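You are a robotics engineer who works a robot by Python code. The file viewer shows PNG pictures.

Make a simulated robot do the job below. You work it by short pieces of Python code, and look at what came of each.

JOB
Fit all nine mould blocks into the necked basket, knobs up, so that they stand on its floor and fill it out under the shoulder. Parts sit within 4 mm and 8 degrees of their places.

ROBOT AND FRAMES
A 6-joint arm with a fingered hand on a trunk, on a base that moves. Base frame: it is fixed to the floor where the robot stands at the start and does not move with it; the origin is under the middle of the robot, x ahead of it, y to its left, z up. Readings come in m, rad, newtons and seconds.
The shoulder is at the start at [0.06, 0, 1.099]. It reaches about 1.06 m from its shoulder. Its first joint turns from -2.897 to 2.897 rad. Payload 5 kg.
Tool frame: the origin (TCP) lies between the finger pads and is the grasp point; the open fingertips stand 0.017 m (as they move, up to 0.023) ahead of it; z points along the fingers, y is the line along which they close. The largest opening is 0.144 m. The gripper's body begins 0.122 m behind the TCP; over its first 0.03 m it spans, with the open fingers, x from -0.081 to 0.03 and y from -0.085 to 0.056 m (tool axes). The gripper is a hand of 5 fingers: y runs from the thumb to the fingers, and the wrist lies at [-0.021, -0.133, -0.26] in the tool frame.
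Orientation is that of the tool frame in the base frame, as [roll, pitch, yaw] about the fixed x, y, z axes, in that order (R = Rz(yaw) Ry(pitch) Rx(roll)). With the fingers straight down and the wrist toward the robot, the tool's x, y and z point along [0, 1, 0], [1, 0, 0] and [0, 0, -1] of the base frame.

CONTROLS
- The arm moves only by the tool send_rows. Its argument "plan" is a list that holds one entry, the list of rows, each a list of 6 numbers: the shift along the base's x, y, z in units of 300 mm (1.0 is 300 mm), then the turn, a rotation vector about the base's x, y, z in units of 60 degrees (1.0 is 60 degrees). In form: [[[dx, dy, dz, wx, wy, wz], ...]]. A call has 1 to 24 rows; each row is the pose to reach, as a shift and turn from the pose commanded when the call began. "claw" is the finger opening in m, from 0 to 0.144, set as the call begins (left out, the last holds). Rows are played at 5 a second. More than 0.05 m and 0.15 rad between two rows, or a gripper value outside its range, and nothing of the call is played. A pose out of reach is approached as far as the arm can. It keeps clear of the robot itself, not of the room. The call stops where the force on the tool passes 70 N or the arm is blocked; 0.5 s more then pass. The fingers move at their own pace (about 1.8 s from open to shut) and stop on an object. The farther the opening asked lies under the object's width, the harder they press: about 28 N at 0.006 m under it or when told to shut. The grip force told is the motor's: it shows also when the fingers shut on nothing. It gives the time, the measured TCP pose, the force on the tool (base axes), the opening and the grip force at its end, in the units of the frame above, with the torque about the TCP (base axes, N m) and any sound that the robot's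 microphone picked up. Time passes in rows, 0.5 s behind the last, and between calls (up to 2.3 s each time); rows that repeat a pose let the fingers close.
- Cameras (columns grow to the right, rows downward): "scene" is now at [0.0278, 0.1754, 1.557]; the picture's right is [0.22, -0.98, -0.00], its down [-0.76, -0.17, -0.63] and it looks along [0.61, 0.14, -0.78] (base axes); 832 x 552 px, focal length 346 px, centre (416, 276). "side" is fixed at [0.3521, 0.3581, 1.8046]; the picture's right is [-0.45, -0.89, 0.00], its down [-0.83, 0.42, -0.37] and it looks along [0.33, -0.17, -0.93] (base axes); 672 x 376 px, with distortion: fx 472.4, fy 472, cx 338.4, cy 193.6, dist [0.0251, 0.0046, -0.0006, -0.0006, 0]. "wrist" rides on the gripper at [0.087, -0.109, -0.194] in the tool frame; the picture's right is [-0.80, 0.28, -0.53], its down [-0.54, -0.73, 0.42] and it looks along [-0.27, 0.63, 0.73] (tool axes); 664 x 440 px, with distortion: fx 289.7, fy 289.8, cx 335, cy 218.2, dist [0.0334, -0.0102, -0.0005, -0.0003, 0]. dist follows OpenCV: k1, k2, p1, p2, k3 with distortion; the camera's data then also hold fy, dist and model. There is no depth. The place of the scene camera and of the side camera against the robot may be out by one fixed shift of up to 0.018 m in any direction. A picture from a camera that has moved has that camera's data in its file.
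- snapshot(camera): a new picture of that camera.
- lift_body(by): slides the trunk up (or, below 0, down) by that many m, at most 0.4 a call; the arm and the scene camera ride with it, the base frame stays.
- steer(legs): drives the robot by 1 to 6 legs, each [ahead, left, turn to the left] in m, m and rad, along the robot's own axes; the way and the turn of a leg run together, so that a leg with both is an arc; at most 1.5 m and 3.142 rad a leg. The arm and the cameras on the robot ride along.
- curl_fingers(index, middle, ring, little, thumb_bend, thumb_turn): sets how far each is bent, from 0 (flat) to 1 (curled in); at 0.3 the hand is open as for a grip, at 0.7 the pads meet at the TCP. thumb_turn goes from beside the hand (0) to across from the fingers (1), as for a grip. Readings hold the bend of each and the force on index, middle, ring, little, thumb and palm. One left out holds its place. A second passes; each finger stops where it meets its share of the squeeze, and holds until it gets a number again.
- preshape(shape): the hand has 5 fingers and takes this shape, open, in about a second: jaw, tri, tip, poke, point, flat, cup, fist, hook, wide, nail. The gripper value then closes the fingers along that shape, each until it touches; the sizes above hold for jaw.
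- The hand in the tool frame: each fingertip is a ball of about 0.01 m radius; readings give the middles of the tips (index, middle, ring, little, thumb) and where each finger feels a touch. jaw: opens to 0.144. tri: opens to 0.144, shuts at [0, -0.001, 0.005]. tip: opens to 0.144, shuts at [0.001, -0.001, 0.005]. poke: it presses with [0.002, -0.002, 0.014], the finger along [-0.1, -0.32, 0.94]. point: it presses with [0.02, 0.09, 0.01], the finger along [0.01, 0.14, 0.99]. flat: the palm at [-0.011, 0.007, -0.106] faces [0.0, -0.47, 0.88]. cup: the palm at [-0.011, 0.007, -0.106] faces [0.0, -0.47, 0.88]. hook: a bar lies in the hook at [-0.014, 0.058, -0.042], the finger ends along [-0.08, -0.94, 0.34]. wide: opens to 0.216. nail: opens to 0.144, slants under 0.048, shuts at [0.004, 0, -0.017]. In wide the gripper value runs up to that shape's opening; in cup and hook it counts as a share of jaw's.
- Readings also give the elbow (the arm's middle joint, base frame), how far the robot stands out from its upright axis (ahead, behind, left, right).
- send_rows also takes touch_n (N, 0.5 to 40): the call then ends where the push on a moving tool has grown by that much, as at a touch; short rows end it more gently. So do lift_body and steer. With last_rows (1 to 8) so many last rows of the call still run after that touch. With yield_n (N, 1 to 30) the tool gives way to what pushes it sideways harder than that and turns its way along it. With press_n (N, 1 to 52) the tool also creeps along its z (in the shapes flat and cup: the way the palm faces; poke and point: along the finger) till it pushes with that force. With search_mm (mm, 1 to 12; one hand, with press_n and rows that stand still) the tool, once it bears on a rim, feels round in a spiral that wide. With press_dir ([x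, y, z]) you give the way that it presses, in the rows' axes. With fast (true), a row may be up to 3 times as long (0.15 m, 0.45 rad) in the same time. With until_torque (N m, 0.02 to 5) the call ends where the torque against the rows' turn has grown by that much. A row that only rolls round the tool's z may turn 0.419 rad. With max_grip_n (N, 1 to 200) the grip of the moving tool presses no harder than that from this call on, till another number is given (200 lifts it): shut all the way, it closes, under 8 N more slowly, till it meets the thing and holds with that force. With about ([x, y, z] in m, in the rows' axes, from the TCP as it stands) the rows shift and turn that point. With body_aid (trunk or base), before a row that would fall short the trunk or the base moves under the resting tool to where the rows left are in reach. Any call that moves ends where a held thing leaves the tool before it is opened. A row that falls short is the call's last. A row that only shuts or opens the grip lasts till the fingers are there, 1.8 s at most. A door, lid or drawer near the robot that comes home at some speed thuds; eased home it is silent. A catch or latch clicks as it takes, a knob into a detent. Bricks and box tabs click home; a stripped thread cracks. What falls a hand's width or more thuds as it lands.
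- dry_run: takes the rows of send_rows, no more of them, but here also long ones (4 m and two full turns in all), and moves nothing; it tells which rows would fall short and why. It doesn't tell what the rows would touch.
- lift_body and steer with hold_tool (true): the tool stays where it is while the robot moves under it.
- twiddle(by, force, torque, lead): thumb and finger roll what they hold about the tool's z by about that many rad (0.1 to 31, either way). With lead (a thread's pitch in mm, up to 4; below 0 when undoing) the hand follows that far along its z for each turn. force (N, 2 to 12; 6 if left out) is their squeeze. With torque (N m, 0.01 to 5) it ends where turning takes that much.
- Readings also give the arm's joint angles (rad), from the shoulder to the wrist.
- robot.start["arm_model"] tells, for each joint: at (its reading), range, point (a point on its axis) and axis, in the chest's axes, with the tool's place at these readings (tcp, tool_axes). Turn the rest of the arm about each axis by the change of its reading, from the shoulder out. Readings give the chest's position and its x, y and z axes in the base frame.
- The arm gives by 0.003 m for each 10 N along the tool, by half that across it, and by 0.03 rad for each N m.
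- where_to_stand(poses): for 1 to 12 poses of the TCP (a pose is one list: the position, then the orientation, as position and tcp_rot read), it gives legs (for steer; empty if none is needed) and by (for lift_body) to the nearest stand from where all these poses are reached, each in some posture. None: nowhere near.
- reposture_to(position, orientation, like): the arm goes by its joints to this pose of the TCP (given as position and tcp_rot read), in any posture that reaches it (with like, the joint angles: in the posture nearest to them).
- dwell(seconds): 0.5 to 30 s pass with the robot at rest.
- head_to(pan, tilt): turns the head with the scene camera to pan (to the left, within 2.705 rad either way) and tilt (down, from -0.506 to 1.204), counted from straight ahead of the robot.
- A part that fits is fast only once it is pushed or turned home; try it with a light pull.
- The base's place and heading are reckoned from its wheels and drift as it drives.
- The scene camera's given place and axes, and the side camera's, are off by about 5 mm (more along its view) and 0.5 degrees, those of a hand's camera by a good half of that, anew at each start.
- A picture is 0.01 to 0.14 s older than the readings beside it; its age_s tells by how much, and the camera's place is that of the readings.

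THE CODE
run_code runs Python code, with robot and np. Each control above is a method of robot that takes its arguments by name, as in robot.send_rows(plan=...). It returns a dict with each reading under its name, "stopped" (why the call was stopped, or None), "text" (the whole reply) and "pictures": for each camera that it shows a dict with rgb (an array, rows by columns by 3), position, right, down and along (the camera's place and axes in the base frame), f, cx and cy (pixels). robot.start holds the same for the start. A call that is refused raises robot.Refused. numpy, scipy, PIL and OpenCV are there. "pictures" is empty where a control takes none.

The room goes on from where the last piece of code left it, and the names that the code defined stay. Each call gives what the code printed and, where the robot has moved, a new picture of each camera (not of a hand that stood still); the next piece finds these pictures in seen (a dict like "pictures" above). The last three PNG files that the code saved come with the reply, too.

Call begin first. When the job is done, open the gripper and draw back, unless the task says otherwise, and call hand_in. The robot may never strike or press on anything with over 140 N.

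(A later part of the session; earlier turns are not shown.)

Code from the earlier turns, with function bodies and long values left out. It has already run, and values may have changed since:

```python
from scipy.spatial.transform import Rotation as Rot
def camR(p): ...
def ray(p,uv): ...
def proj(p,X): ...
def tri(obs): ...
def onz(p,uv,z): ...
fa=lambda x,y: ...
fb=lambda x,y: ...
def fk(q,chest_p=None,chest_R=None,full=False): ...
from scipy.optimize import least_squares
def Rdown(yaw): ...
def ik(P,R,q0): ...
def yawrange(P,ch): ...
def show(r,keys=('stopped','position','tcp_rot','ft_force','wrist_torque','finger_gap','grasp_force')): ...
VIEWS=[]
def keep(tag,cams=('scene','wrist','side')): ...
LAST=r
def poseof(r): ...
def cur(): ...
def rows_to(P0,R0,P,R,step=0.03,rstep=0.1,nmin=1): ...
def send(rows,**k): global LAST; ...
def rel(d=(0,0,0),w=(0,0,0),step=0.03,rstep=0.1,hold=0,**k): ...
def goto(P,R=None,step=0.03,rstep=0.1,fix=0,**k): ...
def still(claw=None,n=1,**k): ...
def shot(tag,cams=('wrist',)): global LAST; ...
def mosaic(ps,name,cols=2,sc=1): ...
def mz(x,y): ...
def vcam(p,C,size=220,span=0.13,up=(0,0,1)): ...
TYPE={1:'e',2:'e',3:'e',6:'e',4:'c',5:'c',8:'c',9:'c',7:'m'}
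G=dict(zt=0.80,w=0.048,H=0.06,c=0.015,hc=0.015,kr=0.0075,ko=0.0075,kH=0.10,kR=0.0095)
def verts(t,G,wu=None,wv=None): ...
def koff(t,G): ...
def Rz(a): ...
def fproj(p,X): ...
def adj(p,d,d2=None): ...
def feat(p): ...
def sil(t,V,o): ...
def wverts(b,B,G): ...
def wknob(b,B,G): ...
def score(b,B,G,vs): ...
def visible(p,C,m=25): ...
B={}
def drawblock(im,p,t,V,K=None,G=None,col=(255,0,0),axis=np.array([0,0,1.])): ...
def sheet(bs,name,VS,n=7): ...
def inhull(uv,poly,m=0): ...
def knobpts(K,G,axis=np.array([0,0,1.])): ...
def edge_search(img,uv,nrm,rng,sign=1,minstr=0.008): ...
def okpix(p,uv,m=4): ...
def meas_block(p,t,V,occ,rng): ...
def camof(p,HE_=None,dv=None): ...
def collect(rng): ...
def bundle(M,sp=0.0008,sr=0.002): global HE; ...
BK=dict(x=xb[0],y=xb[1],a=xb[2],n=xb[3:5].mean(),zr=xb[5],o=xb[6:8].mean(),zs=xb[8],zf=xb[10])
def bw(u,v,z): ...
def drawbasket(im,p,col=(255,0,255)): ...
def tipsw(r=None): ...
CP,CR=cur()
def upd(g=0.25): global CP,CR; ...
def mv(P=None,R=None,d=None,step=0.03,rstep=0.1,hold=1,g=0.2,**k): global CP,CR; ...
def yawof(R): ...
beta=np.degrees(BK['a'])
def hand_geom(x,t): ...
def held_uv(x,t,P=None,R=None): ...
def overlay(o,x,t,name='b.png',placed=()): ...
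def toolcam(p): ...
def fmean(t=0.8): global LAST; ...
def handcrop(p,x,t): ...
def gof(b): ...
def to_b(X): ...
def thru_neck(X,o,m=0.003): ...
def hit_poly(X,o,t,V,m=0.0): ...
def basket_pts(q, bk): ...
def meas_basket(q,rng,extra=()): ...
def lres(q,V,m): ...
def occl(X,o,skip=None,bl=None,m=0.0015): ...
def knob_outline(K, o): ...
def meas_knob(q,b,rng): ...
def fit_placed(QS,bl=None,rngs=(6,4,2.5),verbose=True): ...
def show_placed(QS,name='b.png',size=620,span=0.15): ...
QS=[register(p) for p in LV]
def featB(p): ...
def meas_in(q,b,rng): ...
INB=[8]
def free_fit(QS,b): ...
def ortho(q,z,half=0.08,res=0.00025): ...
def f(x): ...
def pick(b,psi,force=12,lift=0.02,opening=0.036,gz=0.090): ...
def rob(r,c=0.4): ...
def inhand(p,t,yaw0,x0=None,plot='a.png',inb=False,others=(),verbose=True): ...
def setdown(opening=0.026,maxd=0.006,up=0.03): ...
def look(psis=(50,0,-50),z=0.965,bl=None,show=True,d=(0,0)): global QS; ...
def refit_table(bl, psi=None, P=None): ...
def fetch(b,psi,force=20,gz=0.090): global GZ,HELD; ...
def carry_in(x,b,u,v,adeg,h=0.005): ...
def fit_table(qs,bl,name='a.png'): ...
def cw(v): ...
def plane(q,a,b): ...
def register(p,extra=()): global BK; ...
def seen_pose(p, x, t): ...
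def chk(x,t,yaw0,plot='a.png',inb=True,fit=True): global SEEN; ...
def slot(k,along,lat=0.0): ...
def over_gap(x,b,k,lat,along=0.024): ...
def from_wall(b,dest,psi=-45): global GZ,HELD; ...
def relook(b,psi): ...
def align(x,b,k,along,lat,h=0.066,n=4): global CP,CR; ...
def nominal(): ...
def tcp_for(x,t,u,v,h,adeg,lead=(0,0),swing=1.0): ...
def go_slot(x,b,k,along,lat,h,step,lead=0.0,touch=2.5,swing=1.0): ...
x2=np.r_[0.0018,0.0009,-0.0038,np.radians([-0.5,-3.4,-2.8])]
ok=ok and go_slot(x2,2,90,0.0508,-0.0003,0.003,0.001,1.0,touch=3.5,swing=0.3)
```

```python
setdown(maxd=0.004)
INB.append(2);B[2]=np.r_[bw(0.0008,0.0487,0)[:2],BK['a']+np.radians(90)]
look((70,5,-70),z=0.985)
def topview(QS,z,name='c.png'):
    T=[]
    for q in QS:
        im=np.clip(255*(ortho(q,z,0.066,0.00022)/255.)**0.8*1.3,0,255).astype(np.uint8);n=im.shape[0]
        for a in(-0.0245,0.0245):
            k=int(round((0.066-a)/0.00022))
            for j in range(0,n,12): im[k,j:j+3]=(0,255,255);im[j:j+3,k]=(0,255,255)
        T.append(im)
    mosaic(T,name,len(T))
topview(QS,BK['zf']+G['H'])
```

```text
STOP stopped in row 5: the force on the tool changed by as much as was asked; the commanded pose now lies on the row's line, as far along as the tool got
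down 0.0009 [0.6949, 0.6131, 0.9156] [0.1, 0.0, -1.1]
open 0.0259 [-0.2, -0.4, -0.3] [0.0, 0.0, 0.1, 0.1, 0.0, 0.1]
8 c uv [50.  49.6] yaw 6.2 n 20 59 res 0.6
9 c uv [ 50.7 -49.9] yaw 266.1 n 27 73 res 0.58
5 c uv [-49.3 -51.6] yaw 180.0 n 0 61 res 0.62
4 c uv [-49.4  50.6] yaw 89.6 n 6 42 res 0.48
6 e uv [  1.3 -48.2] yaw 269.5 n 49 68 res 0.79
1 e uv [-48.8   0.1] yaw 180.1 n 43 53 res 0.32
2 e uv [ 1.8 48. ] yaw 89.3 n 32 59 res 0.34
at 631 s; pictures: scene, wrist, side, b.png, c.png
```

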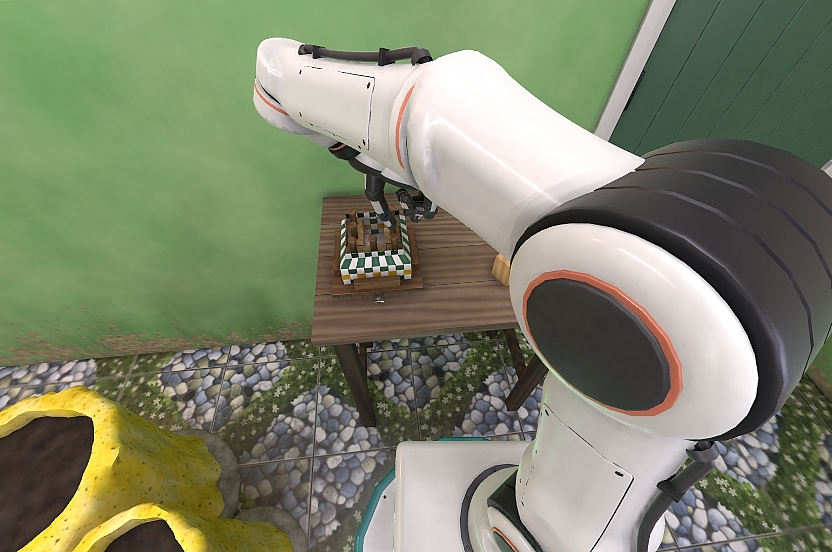

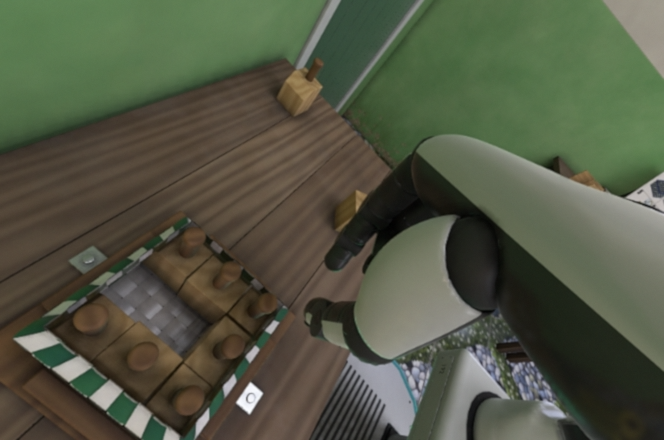

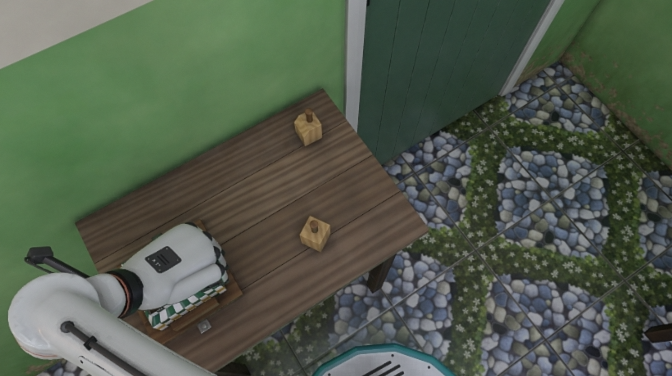

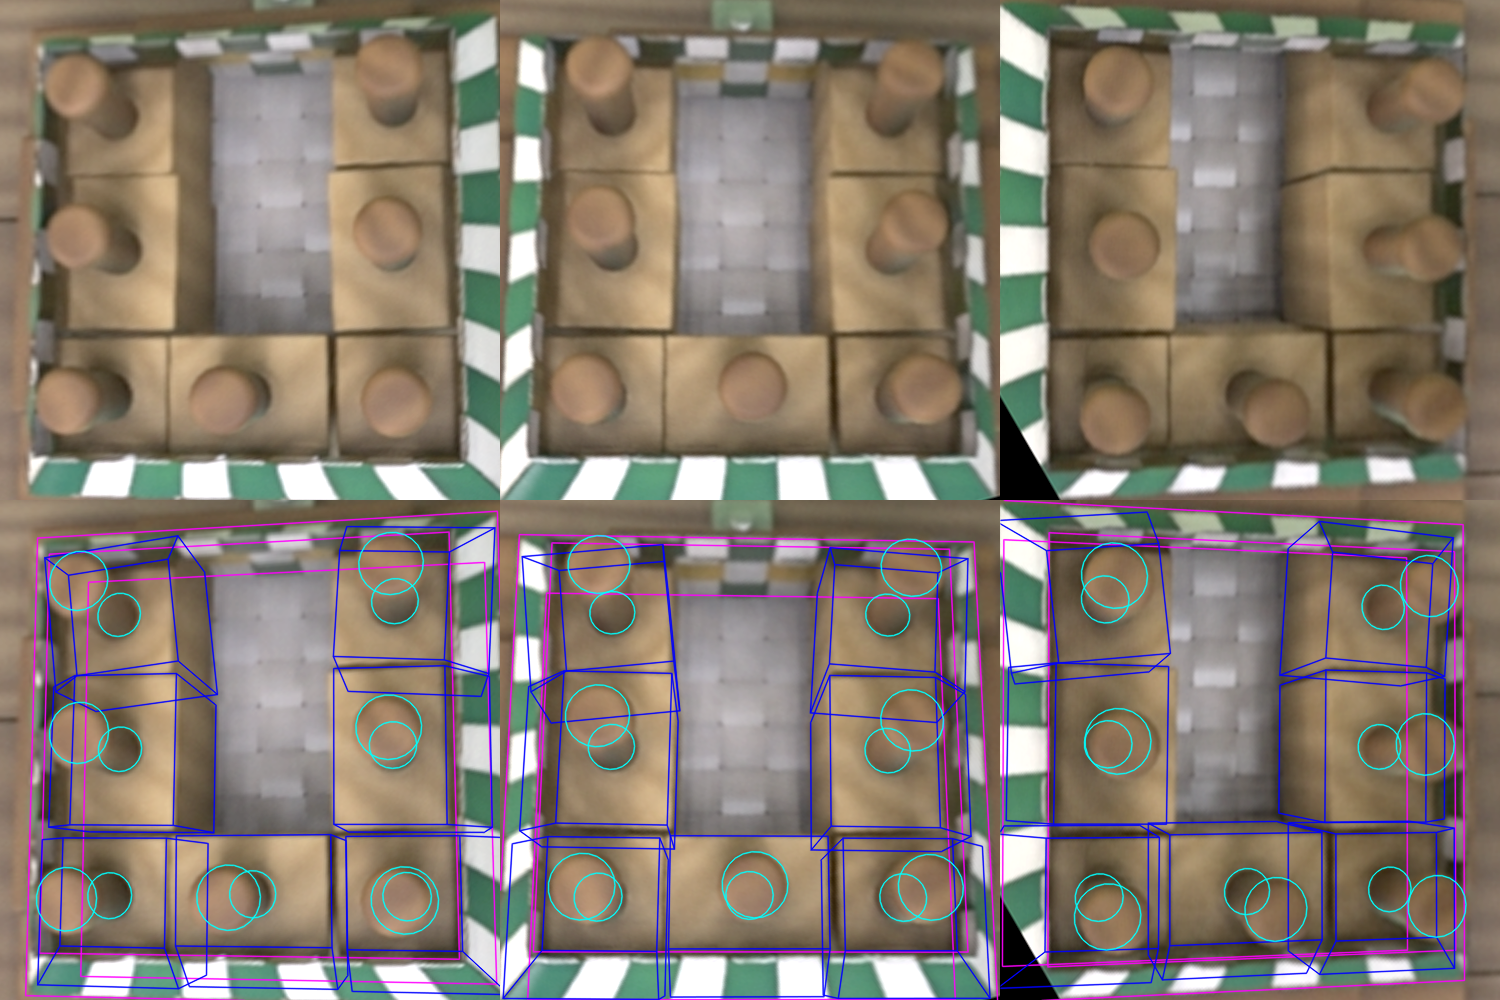

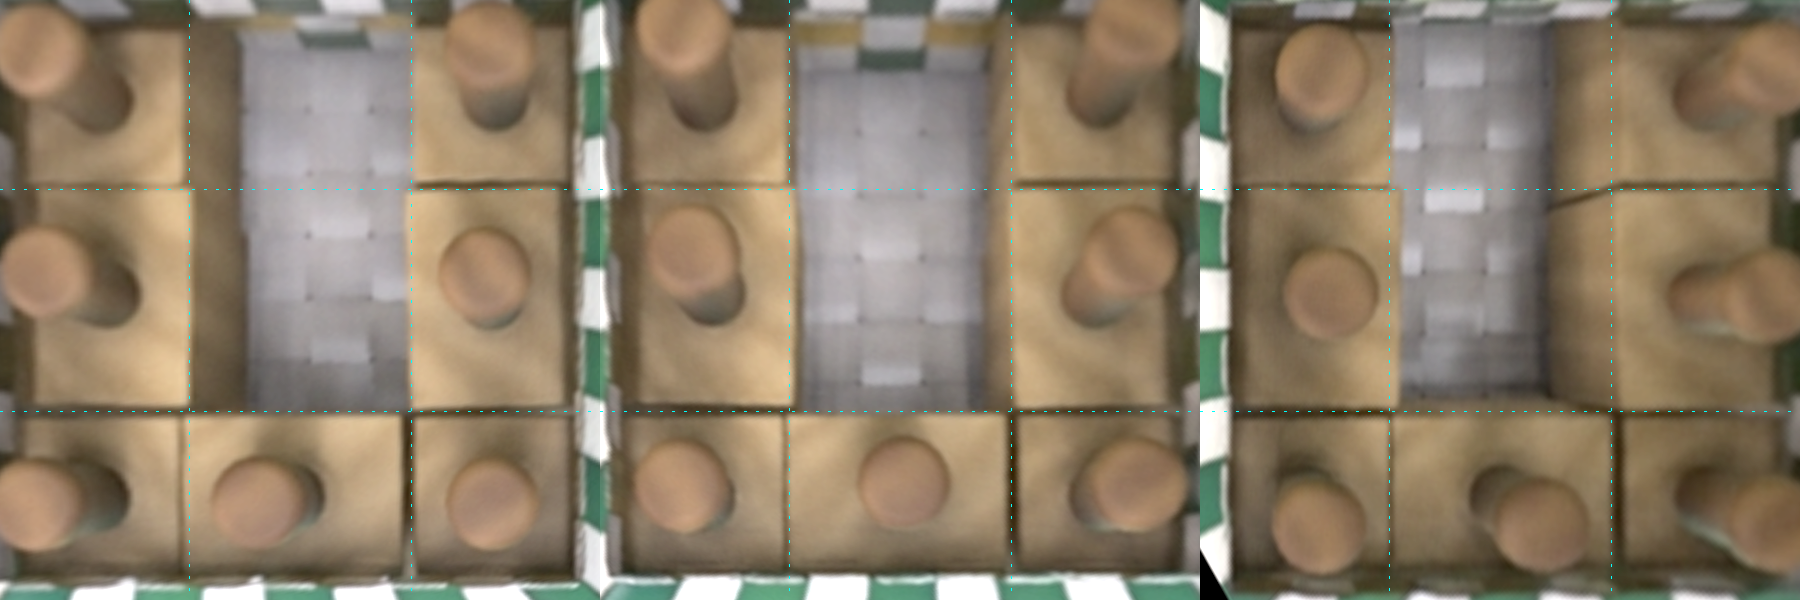

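```python
BK['zf']=0.821
def nominal():
    for b,(u,v,k) in NOM.items(): B[b]=np.r_[bw(u/1000,v/1000,0)[:2],BK['a']+np.radians(k)]
NOM={8:(49.2,49.2,0),9:(49.3,-49.1,270),5:(-48.9,-49.4,180),4:(-49,49.6,90),6:(0.7,-48.0,270),1:(-48.7,0.5,180),2:(0.8,47.8,90)};nominal()
HELD=2;GZ=0.090
mv(bw(0,0.04,0.975),beta+90,claw=0.028)
r=pick(2,beta+90,force=20,lift=0,opening=0.028)
if not r['stopped']:
    x2=np.r_[0.0003,0.001,-0.005,0,0,0.];x2=chk(x2,'e',0,'b.png')
    mv(d=(0,0,0.0012),step=0.0006,g=0.1);x2=chk(x2,'e',0)
```

```text
grip [0.6956, 0.6153, 0.9161] 0.0088 19.6 [0.0011 0.0126 0.0061] [ 0.0004 -0.0161  0.0037] [-0.4, -1.0, -0.8]
inhand T [ 1.   0.4 -3.9] tilt [0.3 4.8] yaw -2.8 (exp 0 ) n 23 26 res 0.23 sd [0.3 0.2 0.6]
  read (array([ 2.1, 42.9,  1. ]), np.float64(87.1), array([0.1, 4.9])) cmd [ 1.  41.6  1. ] seen (array([ 1. , 43.1,  0.3]), np.float64(87.2), array([0.2, 4.7])) 29 F [-0.6, 1.0, 0.4]
inhand T [ 1.   0.4 -4. ] tilt [0.4 4.7] yaw -2.4 (exp 0 ) n 17 25 res 0.23 sd [0.3 0.2 0.8]
  read (array([ 0.9, 43.1,  1.5]), np.float64(87.6), array([0.3, 4.8])) cmd [ 0.7 41.9  2. ] seen (array([ 0.5, 43.3,  2.2]), np.float64(87.7), array([0.4, 4.6])) 31 F [-1.0, 0.6, 0.2]
at 647 s; pictures: scene, wrist, side, b.png, a.png
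```

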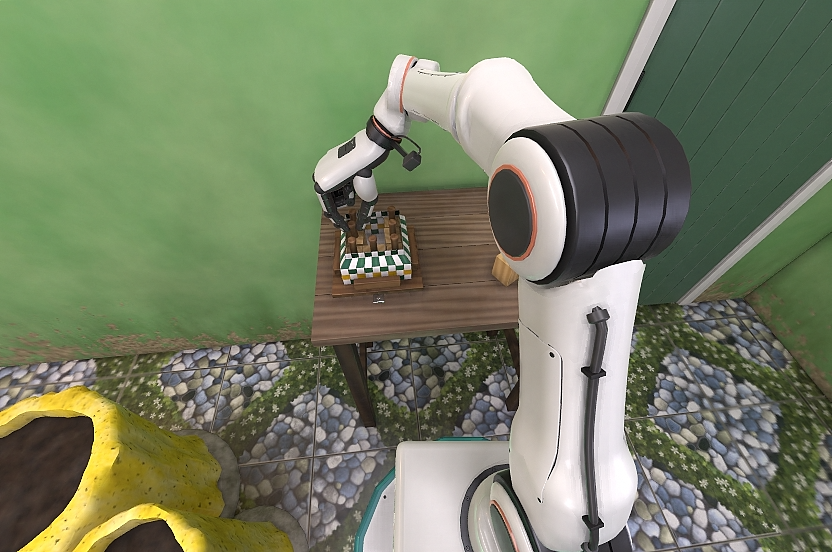

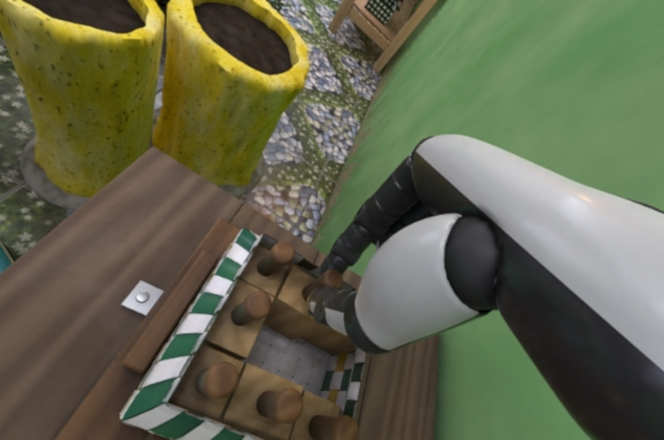

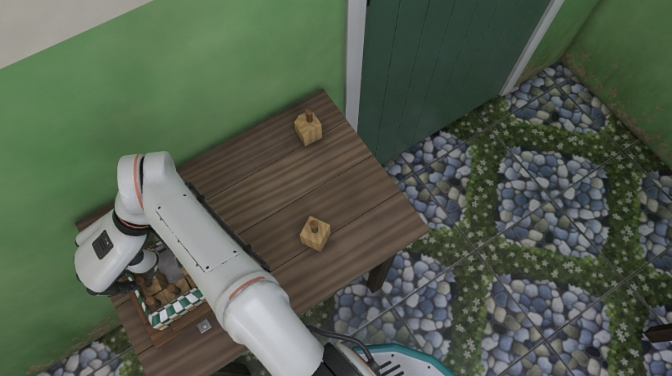

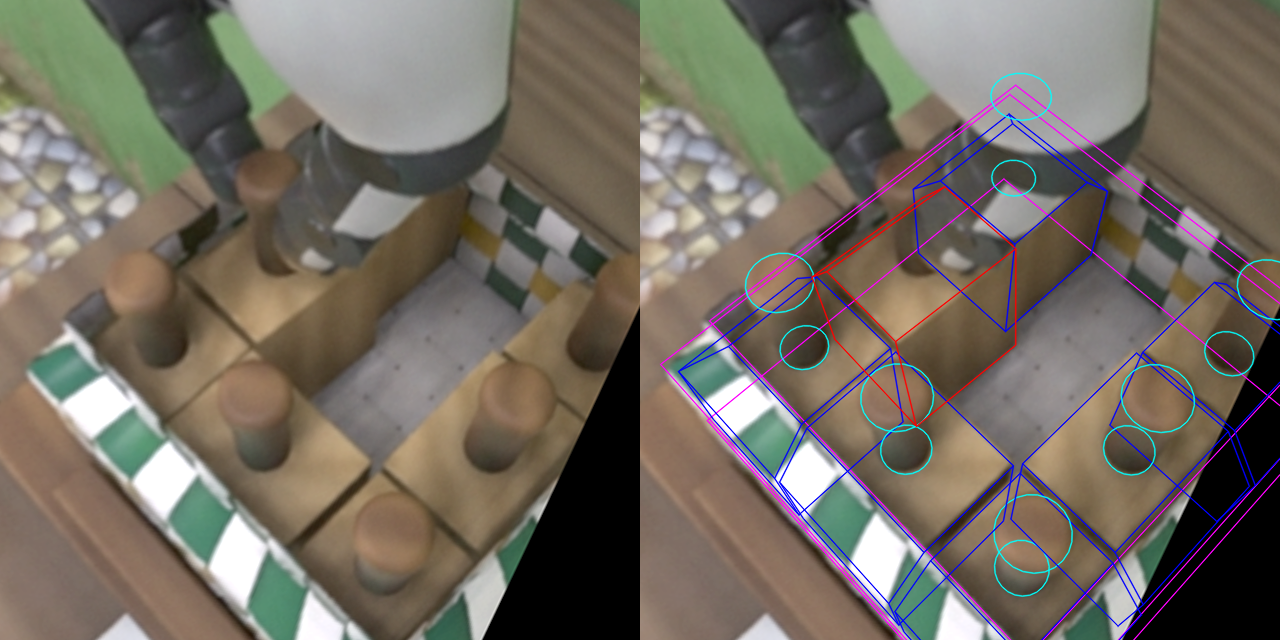

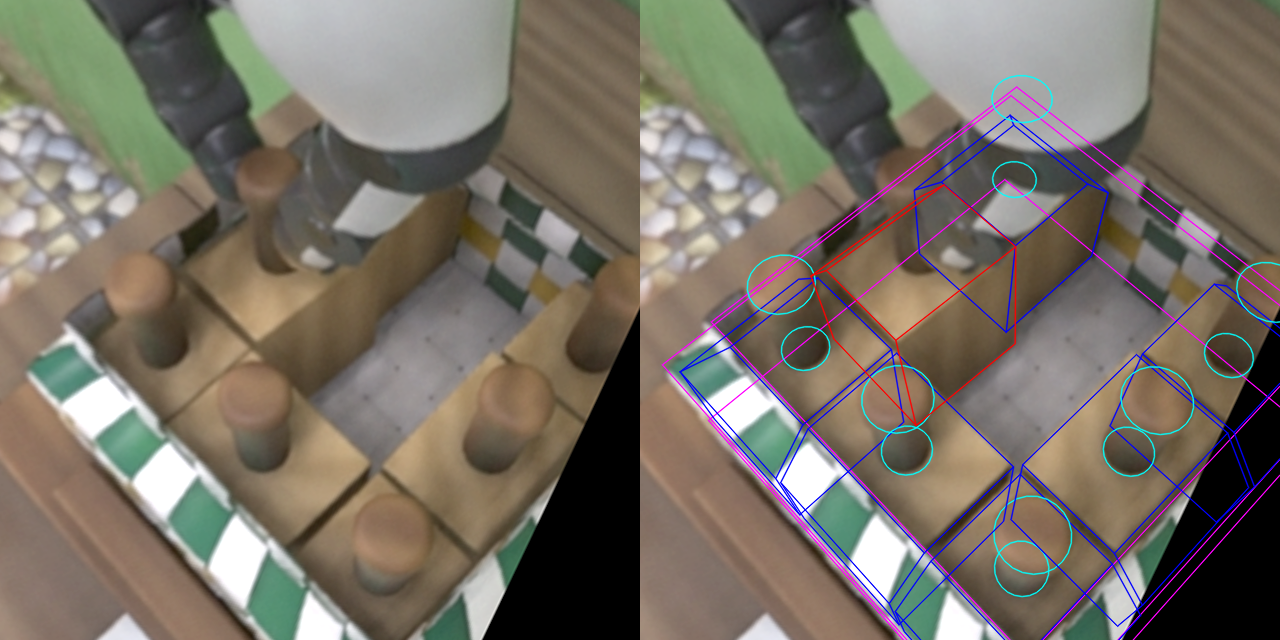

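```python
x2[3]=0;x2[5]=np.radians(-2.0)
ok=go_slot(x2,2,90,0.046,-0.0005,0.0018,0.001,0.5,touch=4)
ok=ok and go_slot(x2,2,90,0.0525,-0.0005,0.0015,0.001,3.0,touch=4)
xb_=chk(x2,'e',0,'b.png')
ok=ok and go_slot(x2,2,90,0.0542,-0.0005,0.001,0.0007,3.0,touch=4)
xb_=chk(x2,'e',0)
```

```text
at (array([ 1.3, 45.2,  1.3]), np.float64(90.0), array([ 0.4, -0.5])) [0.2, 0.4, -0.5]
  at (array([ 0.7, 51.1,  0.6]), np.float64(90.2), array([ 0.2, -2.6])) [0.6, -1.9, -1.0]
inhand T [ 0.9  0.4 -4. ] tilt [-1.2  6.1] yaw -3.0 (exp 0 ) n 21 25 res 0.22 sd [0.9 0.2 0.7]
  read (array([ 2.6, 48.9,  0.4]), np.float64(89.1), array([-1.1, -1.2])) cmd [ 2.5 50.   1.1] seen (array([ 1. , 50.3,  2.4]), np.float64(89.2), array([-1. , -1.3])) 12 F [1.1, -1.0, 0.0]
  at (array([ 0.2, 53. ,  1. ]), np.float64(90.3), array([ 0.1, -2.8])) [0.4, -2.1, -0.9]
inhand T [ 0.9  0.4 -3.9] tilt [-0.7  7. ] yaw -3.2 (exp 0 ) n 21 26 res 0.28 sd [0.9 0.2 0.7]
  read (array([ 1.4, 49.4,  0.8]), np.float64(89.0), array([-0.7, -0.5])) cmd [ 1.7 50.4  0.8] seen (array([-0.1, 51. ,  1.1]), np.float64(89.0), array([-0.5, -0.6])) 14 F [0.5, -1.7, -0.6]
at 652 s; pictures: scene, wrist, side, b.png, a.png
```

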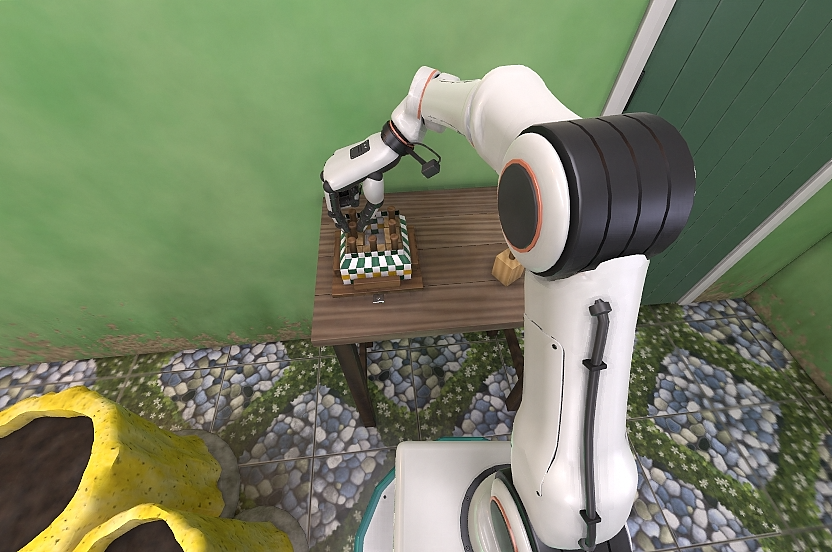

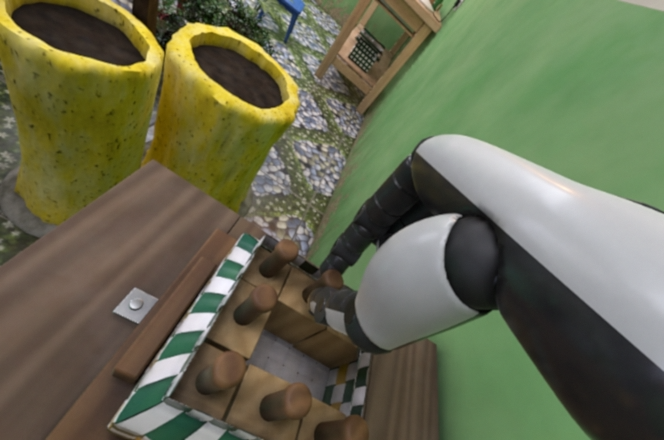

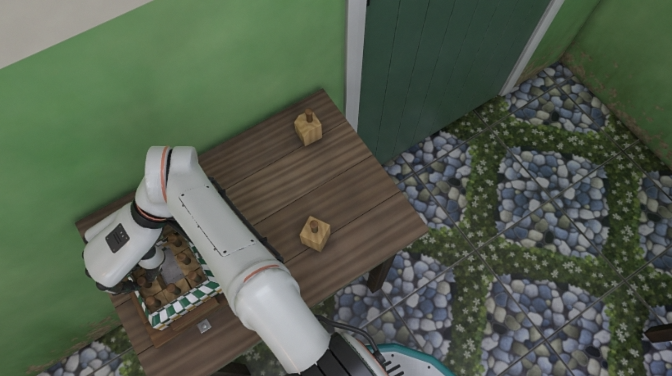

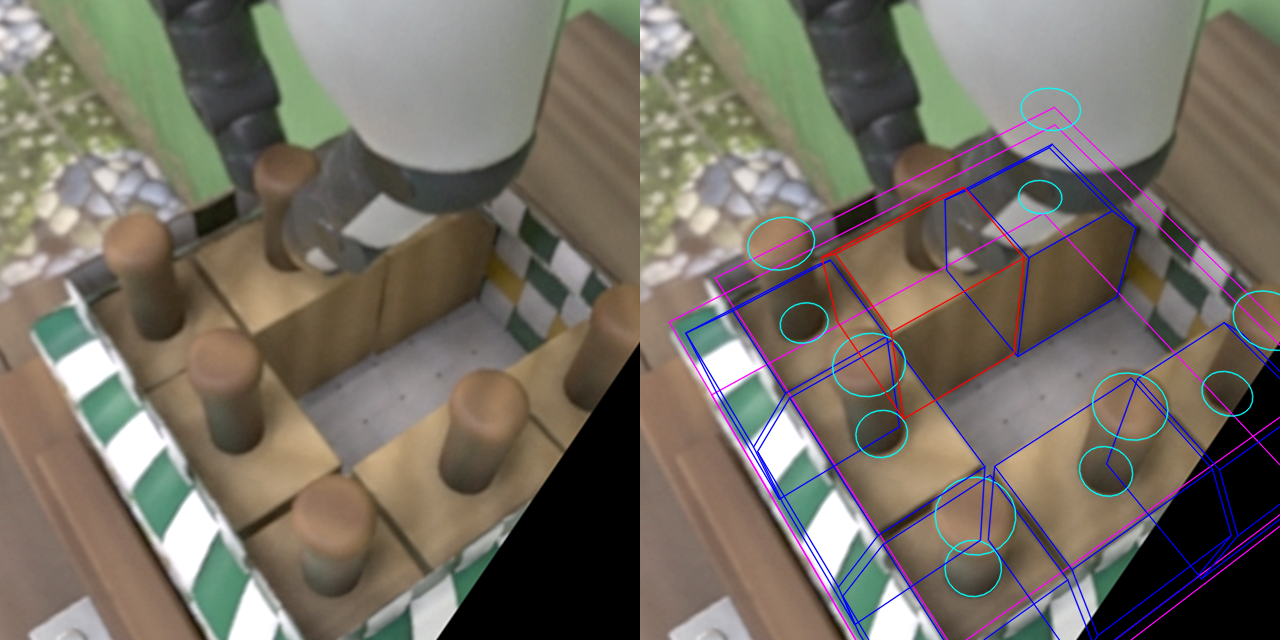

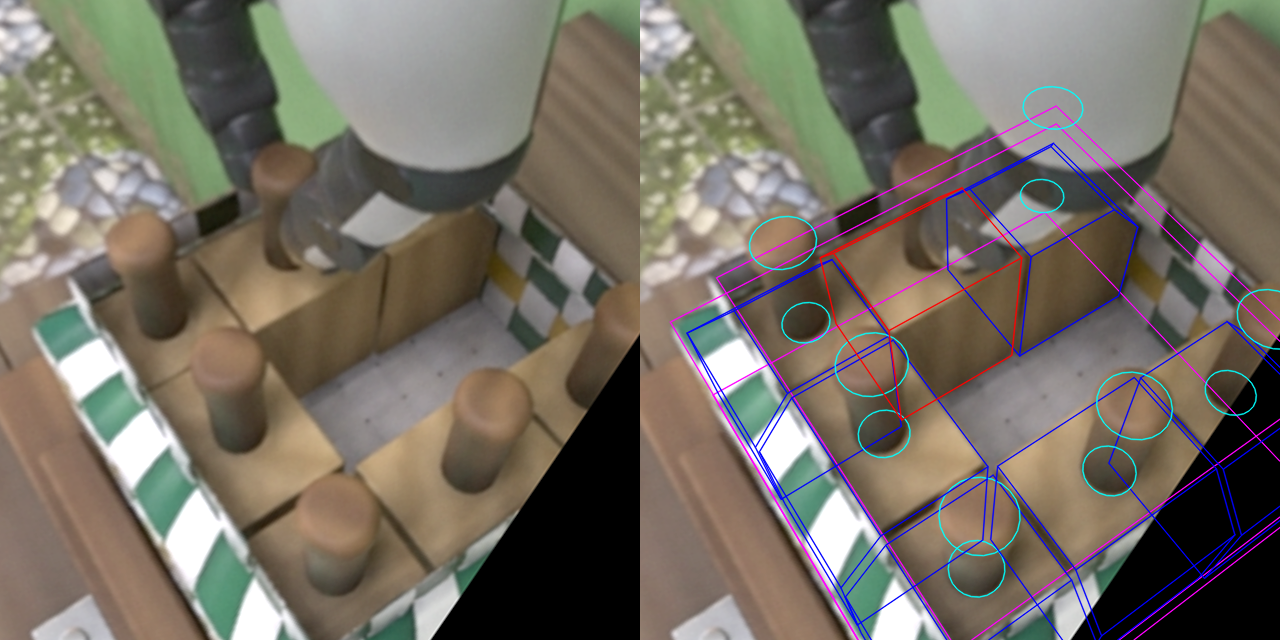

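```python
setdown(maxd=0.002)
NOM[2]=(0.3,49.4,90);nominal()
mv((CP[0],CP[1],0.98));mv(bw(0,0,0.98),0,claw=0.028);mv(bw(0,-0.04,0.975),beta-90)
HELD=6
r=pick(6,beta-90,force=20,lift=0,opening=0.028)
if not r['stopped']:
    x6=np.r_[0.0003,0.001,-0.005,0,0,0.];x6=chk(x6,'e',0,'b.png')
    mv(d=(0,0,0.0012),step=0.0006,g=0.1);x6=chk(x6,'e',0)
```

```text
down 0.0022 [0.6928, 0.6138, 0.9132] [-0.2, -1.1, -1.0]
open 0.027 [0.2, -0.1, -0.1] [0.0, 0.0, 0.0, 0.0, 0.0, 0.1]
grip [0.703, 0.528, 0.9167] 0.0123 9.0 [0.0007 0.0143 0.0056] [ 0.     -0.0154  0.0039] [-0.2, -0.5, 0.0]
inhand T [ 1.2  1.  -4.6] tilt [10.   4.3] yaw 1.8 (exp 0 ) n 18 14 res 0.3 sd [0.3 0.2 0.7]
  read (array([ 17.3, -44.5,   2. ]), np.float64(-87.8), array([-9.8, -4.2])) cmd [ 16.9 -43.3   2. ] seen (array([ 16.9, -45.7,   1.8]), np.float64(-87.8), array([-9.7, -4.1])) 23 F [-0.4, 0.2, 0.0]
inhand T [ 1.2  0.8 -4.3] tilt [6.7 5.2] yaw 2.3 (exp 0 ) n 15 19 res 0.32 sd [0.4 0.2 0.7]
  read (array([ 12.6, -42.9,   4.6]), np.float64(-87.4), array([-6.6, -5.1])) cmd [ 11.7 -42.    2.9] seen (array([ 11.8, -44.3,   3.6]), np.float64(-87.3), array([-6.4, -5. ])) 22 F [-0.5, -0.2, -1.0]
at 673 s; pictures: scene, wrist, side, b.png, a.png
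```

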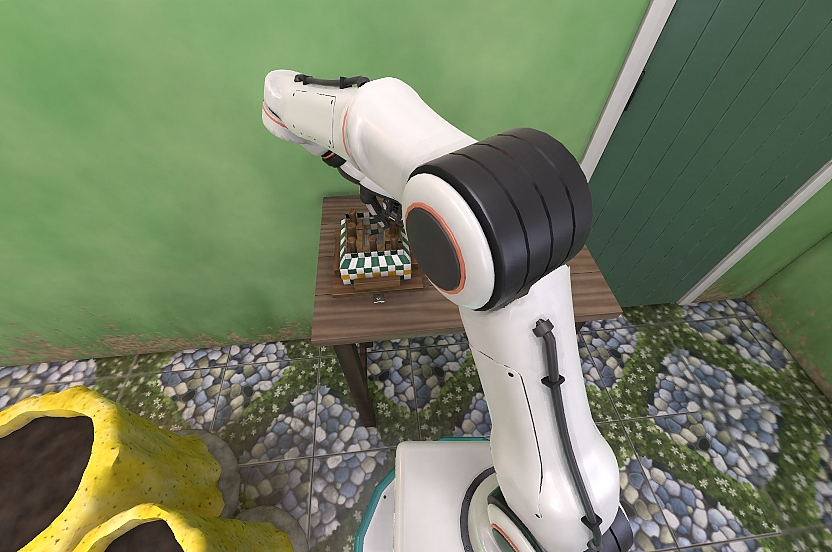

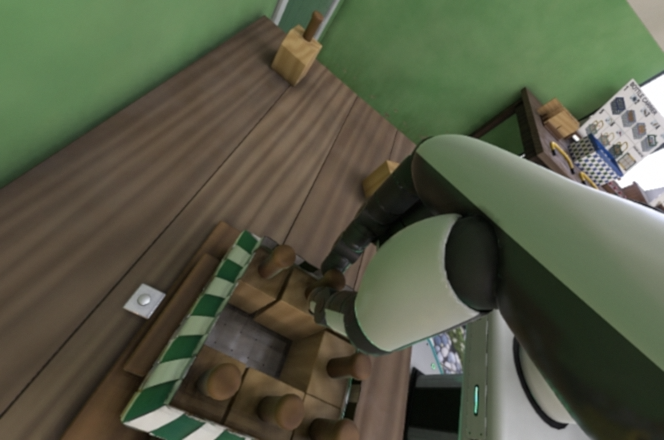

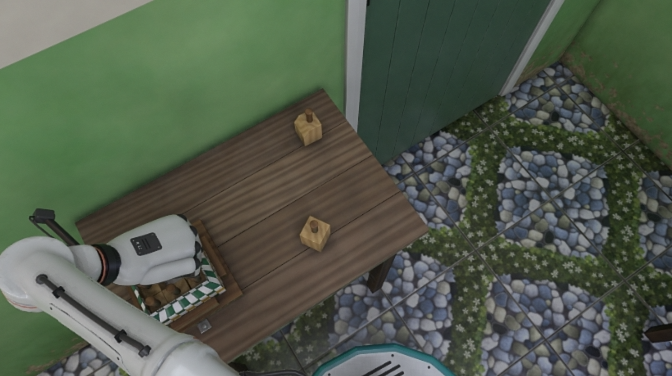

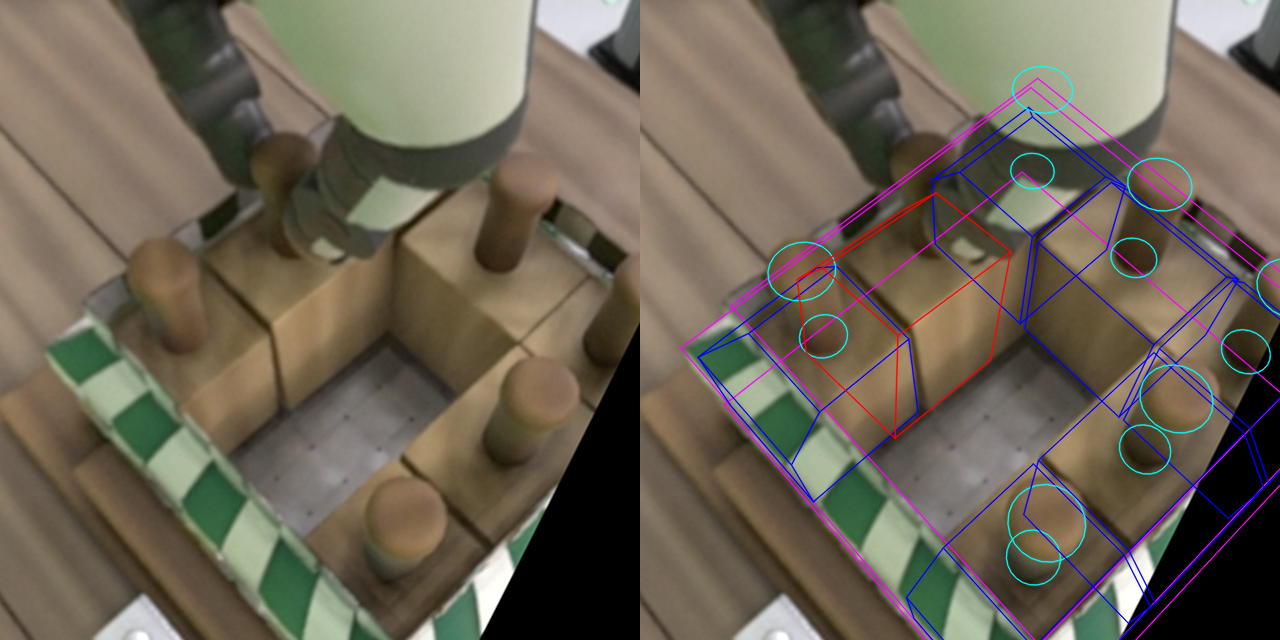

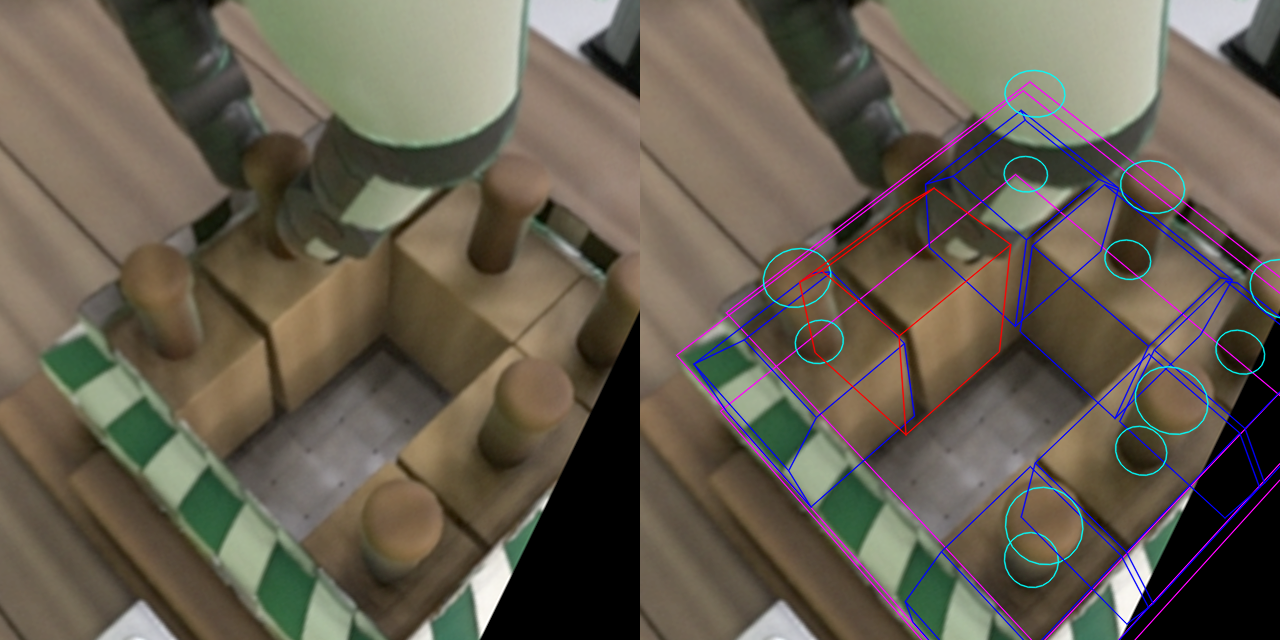

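```python
_ls=least_squares
PRI=None
def least_squares(f,x,**k):
    if PRI is not None and len(x)==6 and k.get('x_scale')==[1e-3]*3+[.02]*3 and 'loss' not in k:
        return _ls(lambda x:np.r_[(x[3]-PRI[0])/0.001,(x[5]-PRI[1])/0.01,f(x)],x,**k)
    return _ls(f,x,**k)
PRI=(0,0)
print(LAST['grasp_force'],LAST['finger forces'],LAST['touch'])
x6=chk(np.r_[0.001,0.001,-0.0045,0,0.02,0.],'e',0)
```

```text
8.4 [7.4, 0.0, 0.0, 0.0, 7.6, 0.0] [[-0.0002, 0.0078, 0.0022], None, None, None, [0.0, -0.0073, 0.0025]]
inhand T [ 1.   0.9 -4.5] tilt [0.  5.1] yaw -0.1 (exp 0 ) n 18 11 res 0.23 sd [0.  0.2 0.2]
  read (array([  1.9, -42.9,   3.8]), np.float64(-90.0), array([ 0.1, -5. ])) cmd [  1.  -42.    2.1] seen (array([  1.2, -44.3,   2.7]), np.float64(-89.9), array([ 0.3, -4.9])) 21 F [-1.4, 0.1, -1.0]
at 673 s; pictures: scene, wrist, side, a.png
```

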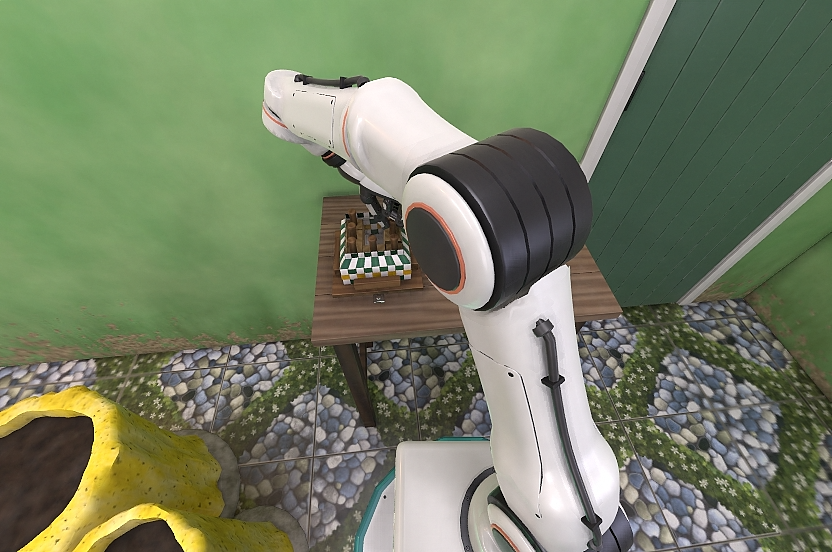

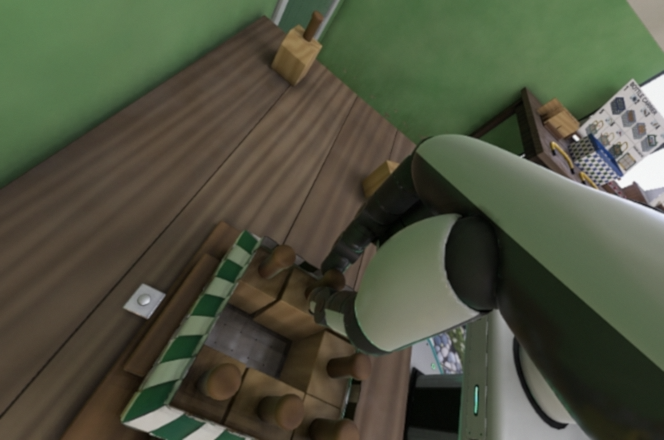

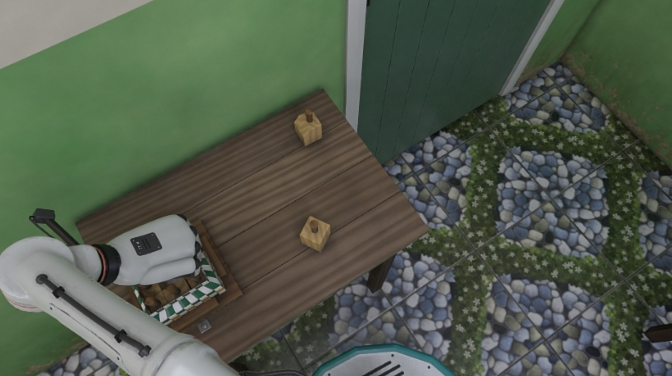

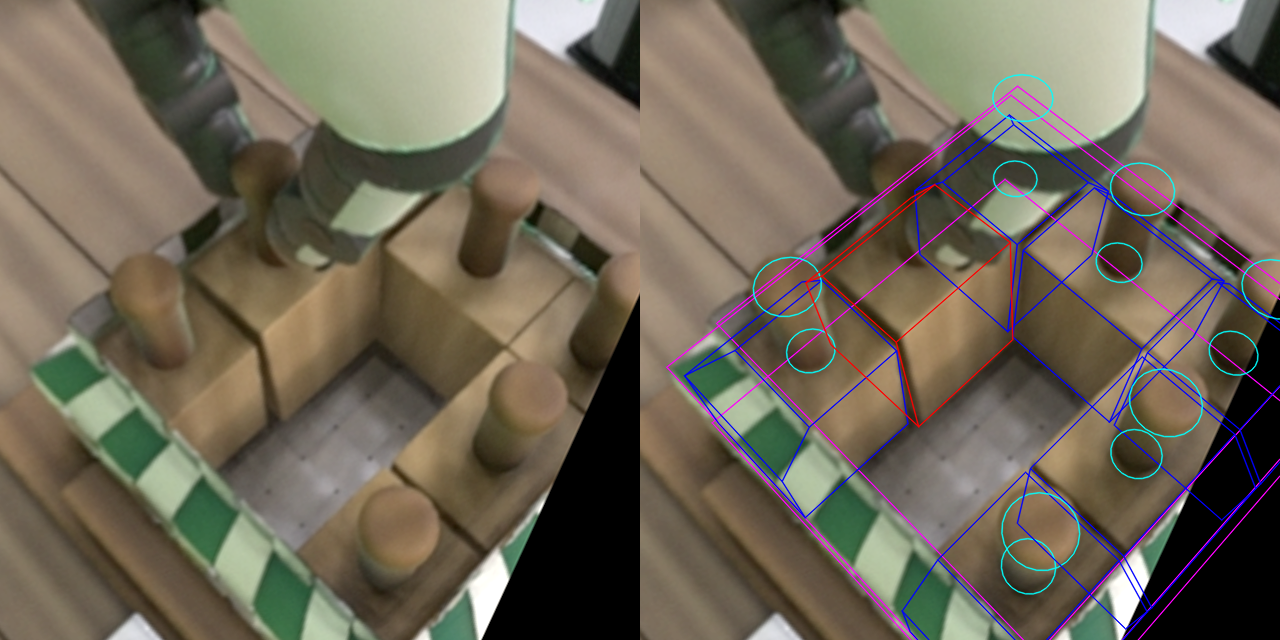

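```python
r=still(0.0,3,max_grip_n=20);print(r['grasp_force'],r['finger forces'])
x6=chk(x6,'e',0,None)
ok=go_slot(x6,6,270,0.046,0.0005,0.0018,0.001,0.5,touch=4)
ok=ok and go_slot(x6,6,270,0.052,0.0005,0.0015,0.001,3.0,touch=4)
xb_=chk(x6,'e',0,'b.png')
ok=ok and go_slot(x6,6,270,0.0535,0.0005,0.001,0.0007,3.0,touch=4)
xb_=chk(x6,'e',0)
```

```text
8.6 [7.5, 0.1, 0.0, 0.0, 7.7, 0.1]
inhand T [ 0.7  0.8 -4.6] tilt [-0.   4.8] yaw 0.1 (exp 0 ) n 18 12 res 0.23 sd [0.  0.2 0.2]
  read (array([  1.9, -43.1,   3.6]), np.float64(-89.8), array([ 0.1, -4.7])) cmd [  0.9 -42.2   1.9] seen (array([  1.2, -44.6,   3. ]), np.float64(-89.8), array([ 0.3, -4.6])) 22 F [0.4, 0.5, 0.8]
  at (array([ -0. , -45.3,   1. ]), np.float64(-89.8), array([-0.1,  0.4])) [0.7, -0.4, 0.1]
  at (array([ -0.5, -49.9,   0.9]), np.float64(-89.9), array([0.4, 3.2])) [0.2, 0.5, -0.7]
inhand T [ 1.1  0.4 -3.6] tilt [0. 7.] yaw 0.0 (exp 0 ) n 28 17 res 0.31 sd [0.  0.2 0.2]
  read (array([ -0.9, -46.9,   1.6]), np.float64(-90.0), array([0.4, 0.9])) cmd [ -0.1 -48.3   2.1] seen (array([ -0.6, -48.7,   3.2]), np.float64(-89.9), array([0.4, 1. ])) 16 F [-1.0, 0.9, -0.3]
  at (array([  1. , -53.4,   0.5]), np.float64(-90.0), array([0.1, 3. ])) [0.7, 1.5, -0.4]
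inhand T [ 1.   0.5 -3.6] tilt [0.  7.8] yaw -0.0 (exp 0 ) n 27 15 res 0.33 sd [0.  0.2 0.2]
  read (array([  0.7, -48.9,   1.2]), np.float64(-90.0), array([-0.,  0.])) cmd [  0.2 -48.8   1.5] seen (array([  0.6, -49.3,   1.9]), np.float64(-90.0), array([0.1, 0.1])) 18 F [0.1, 1.3, -1.3]
at 679 s; pictures: scene, wrist, side, b.png, a.png
```

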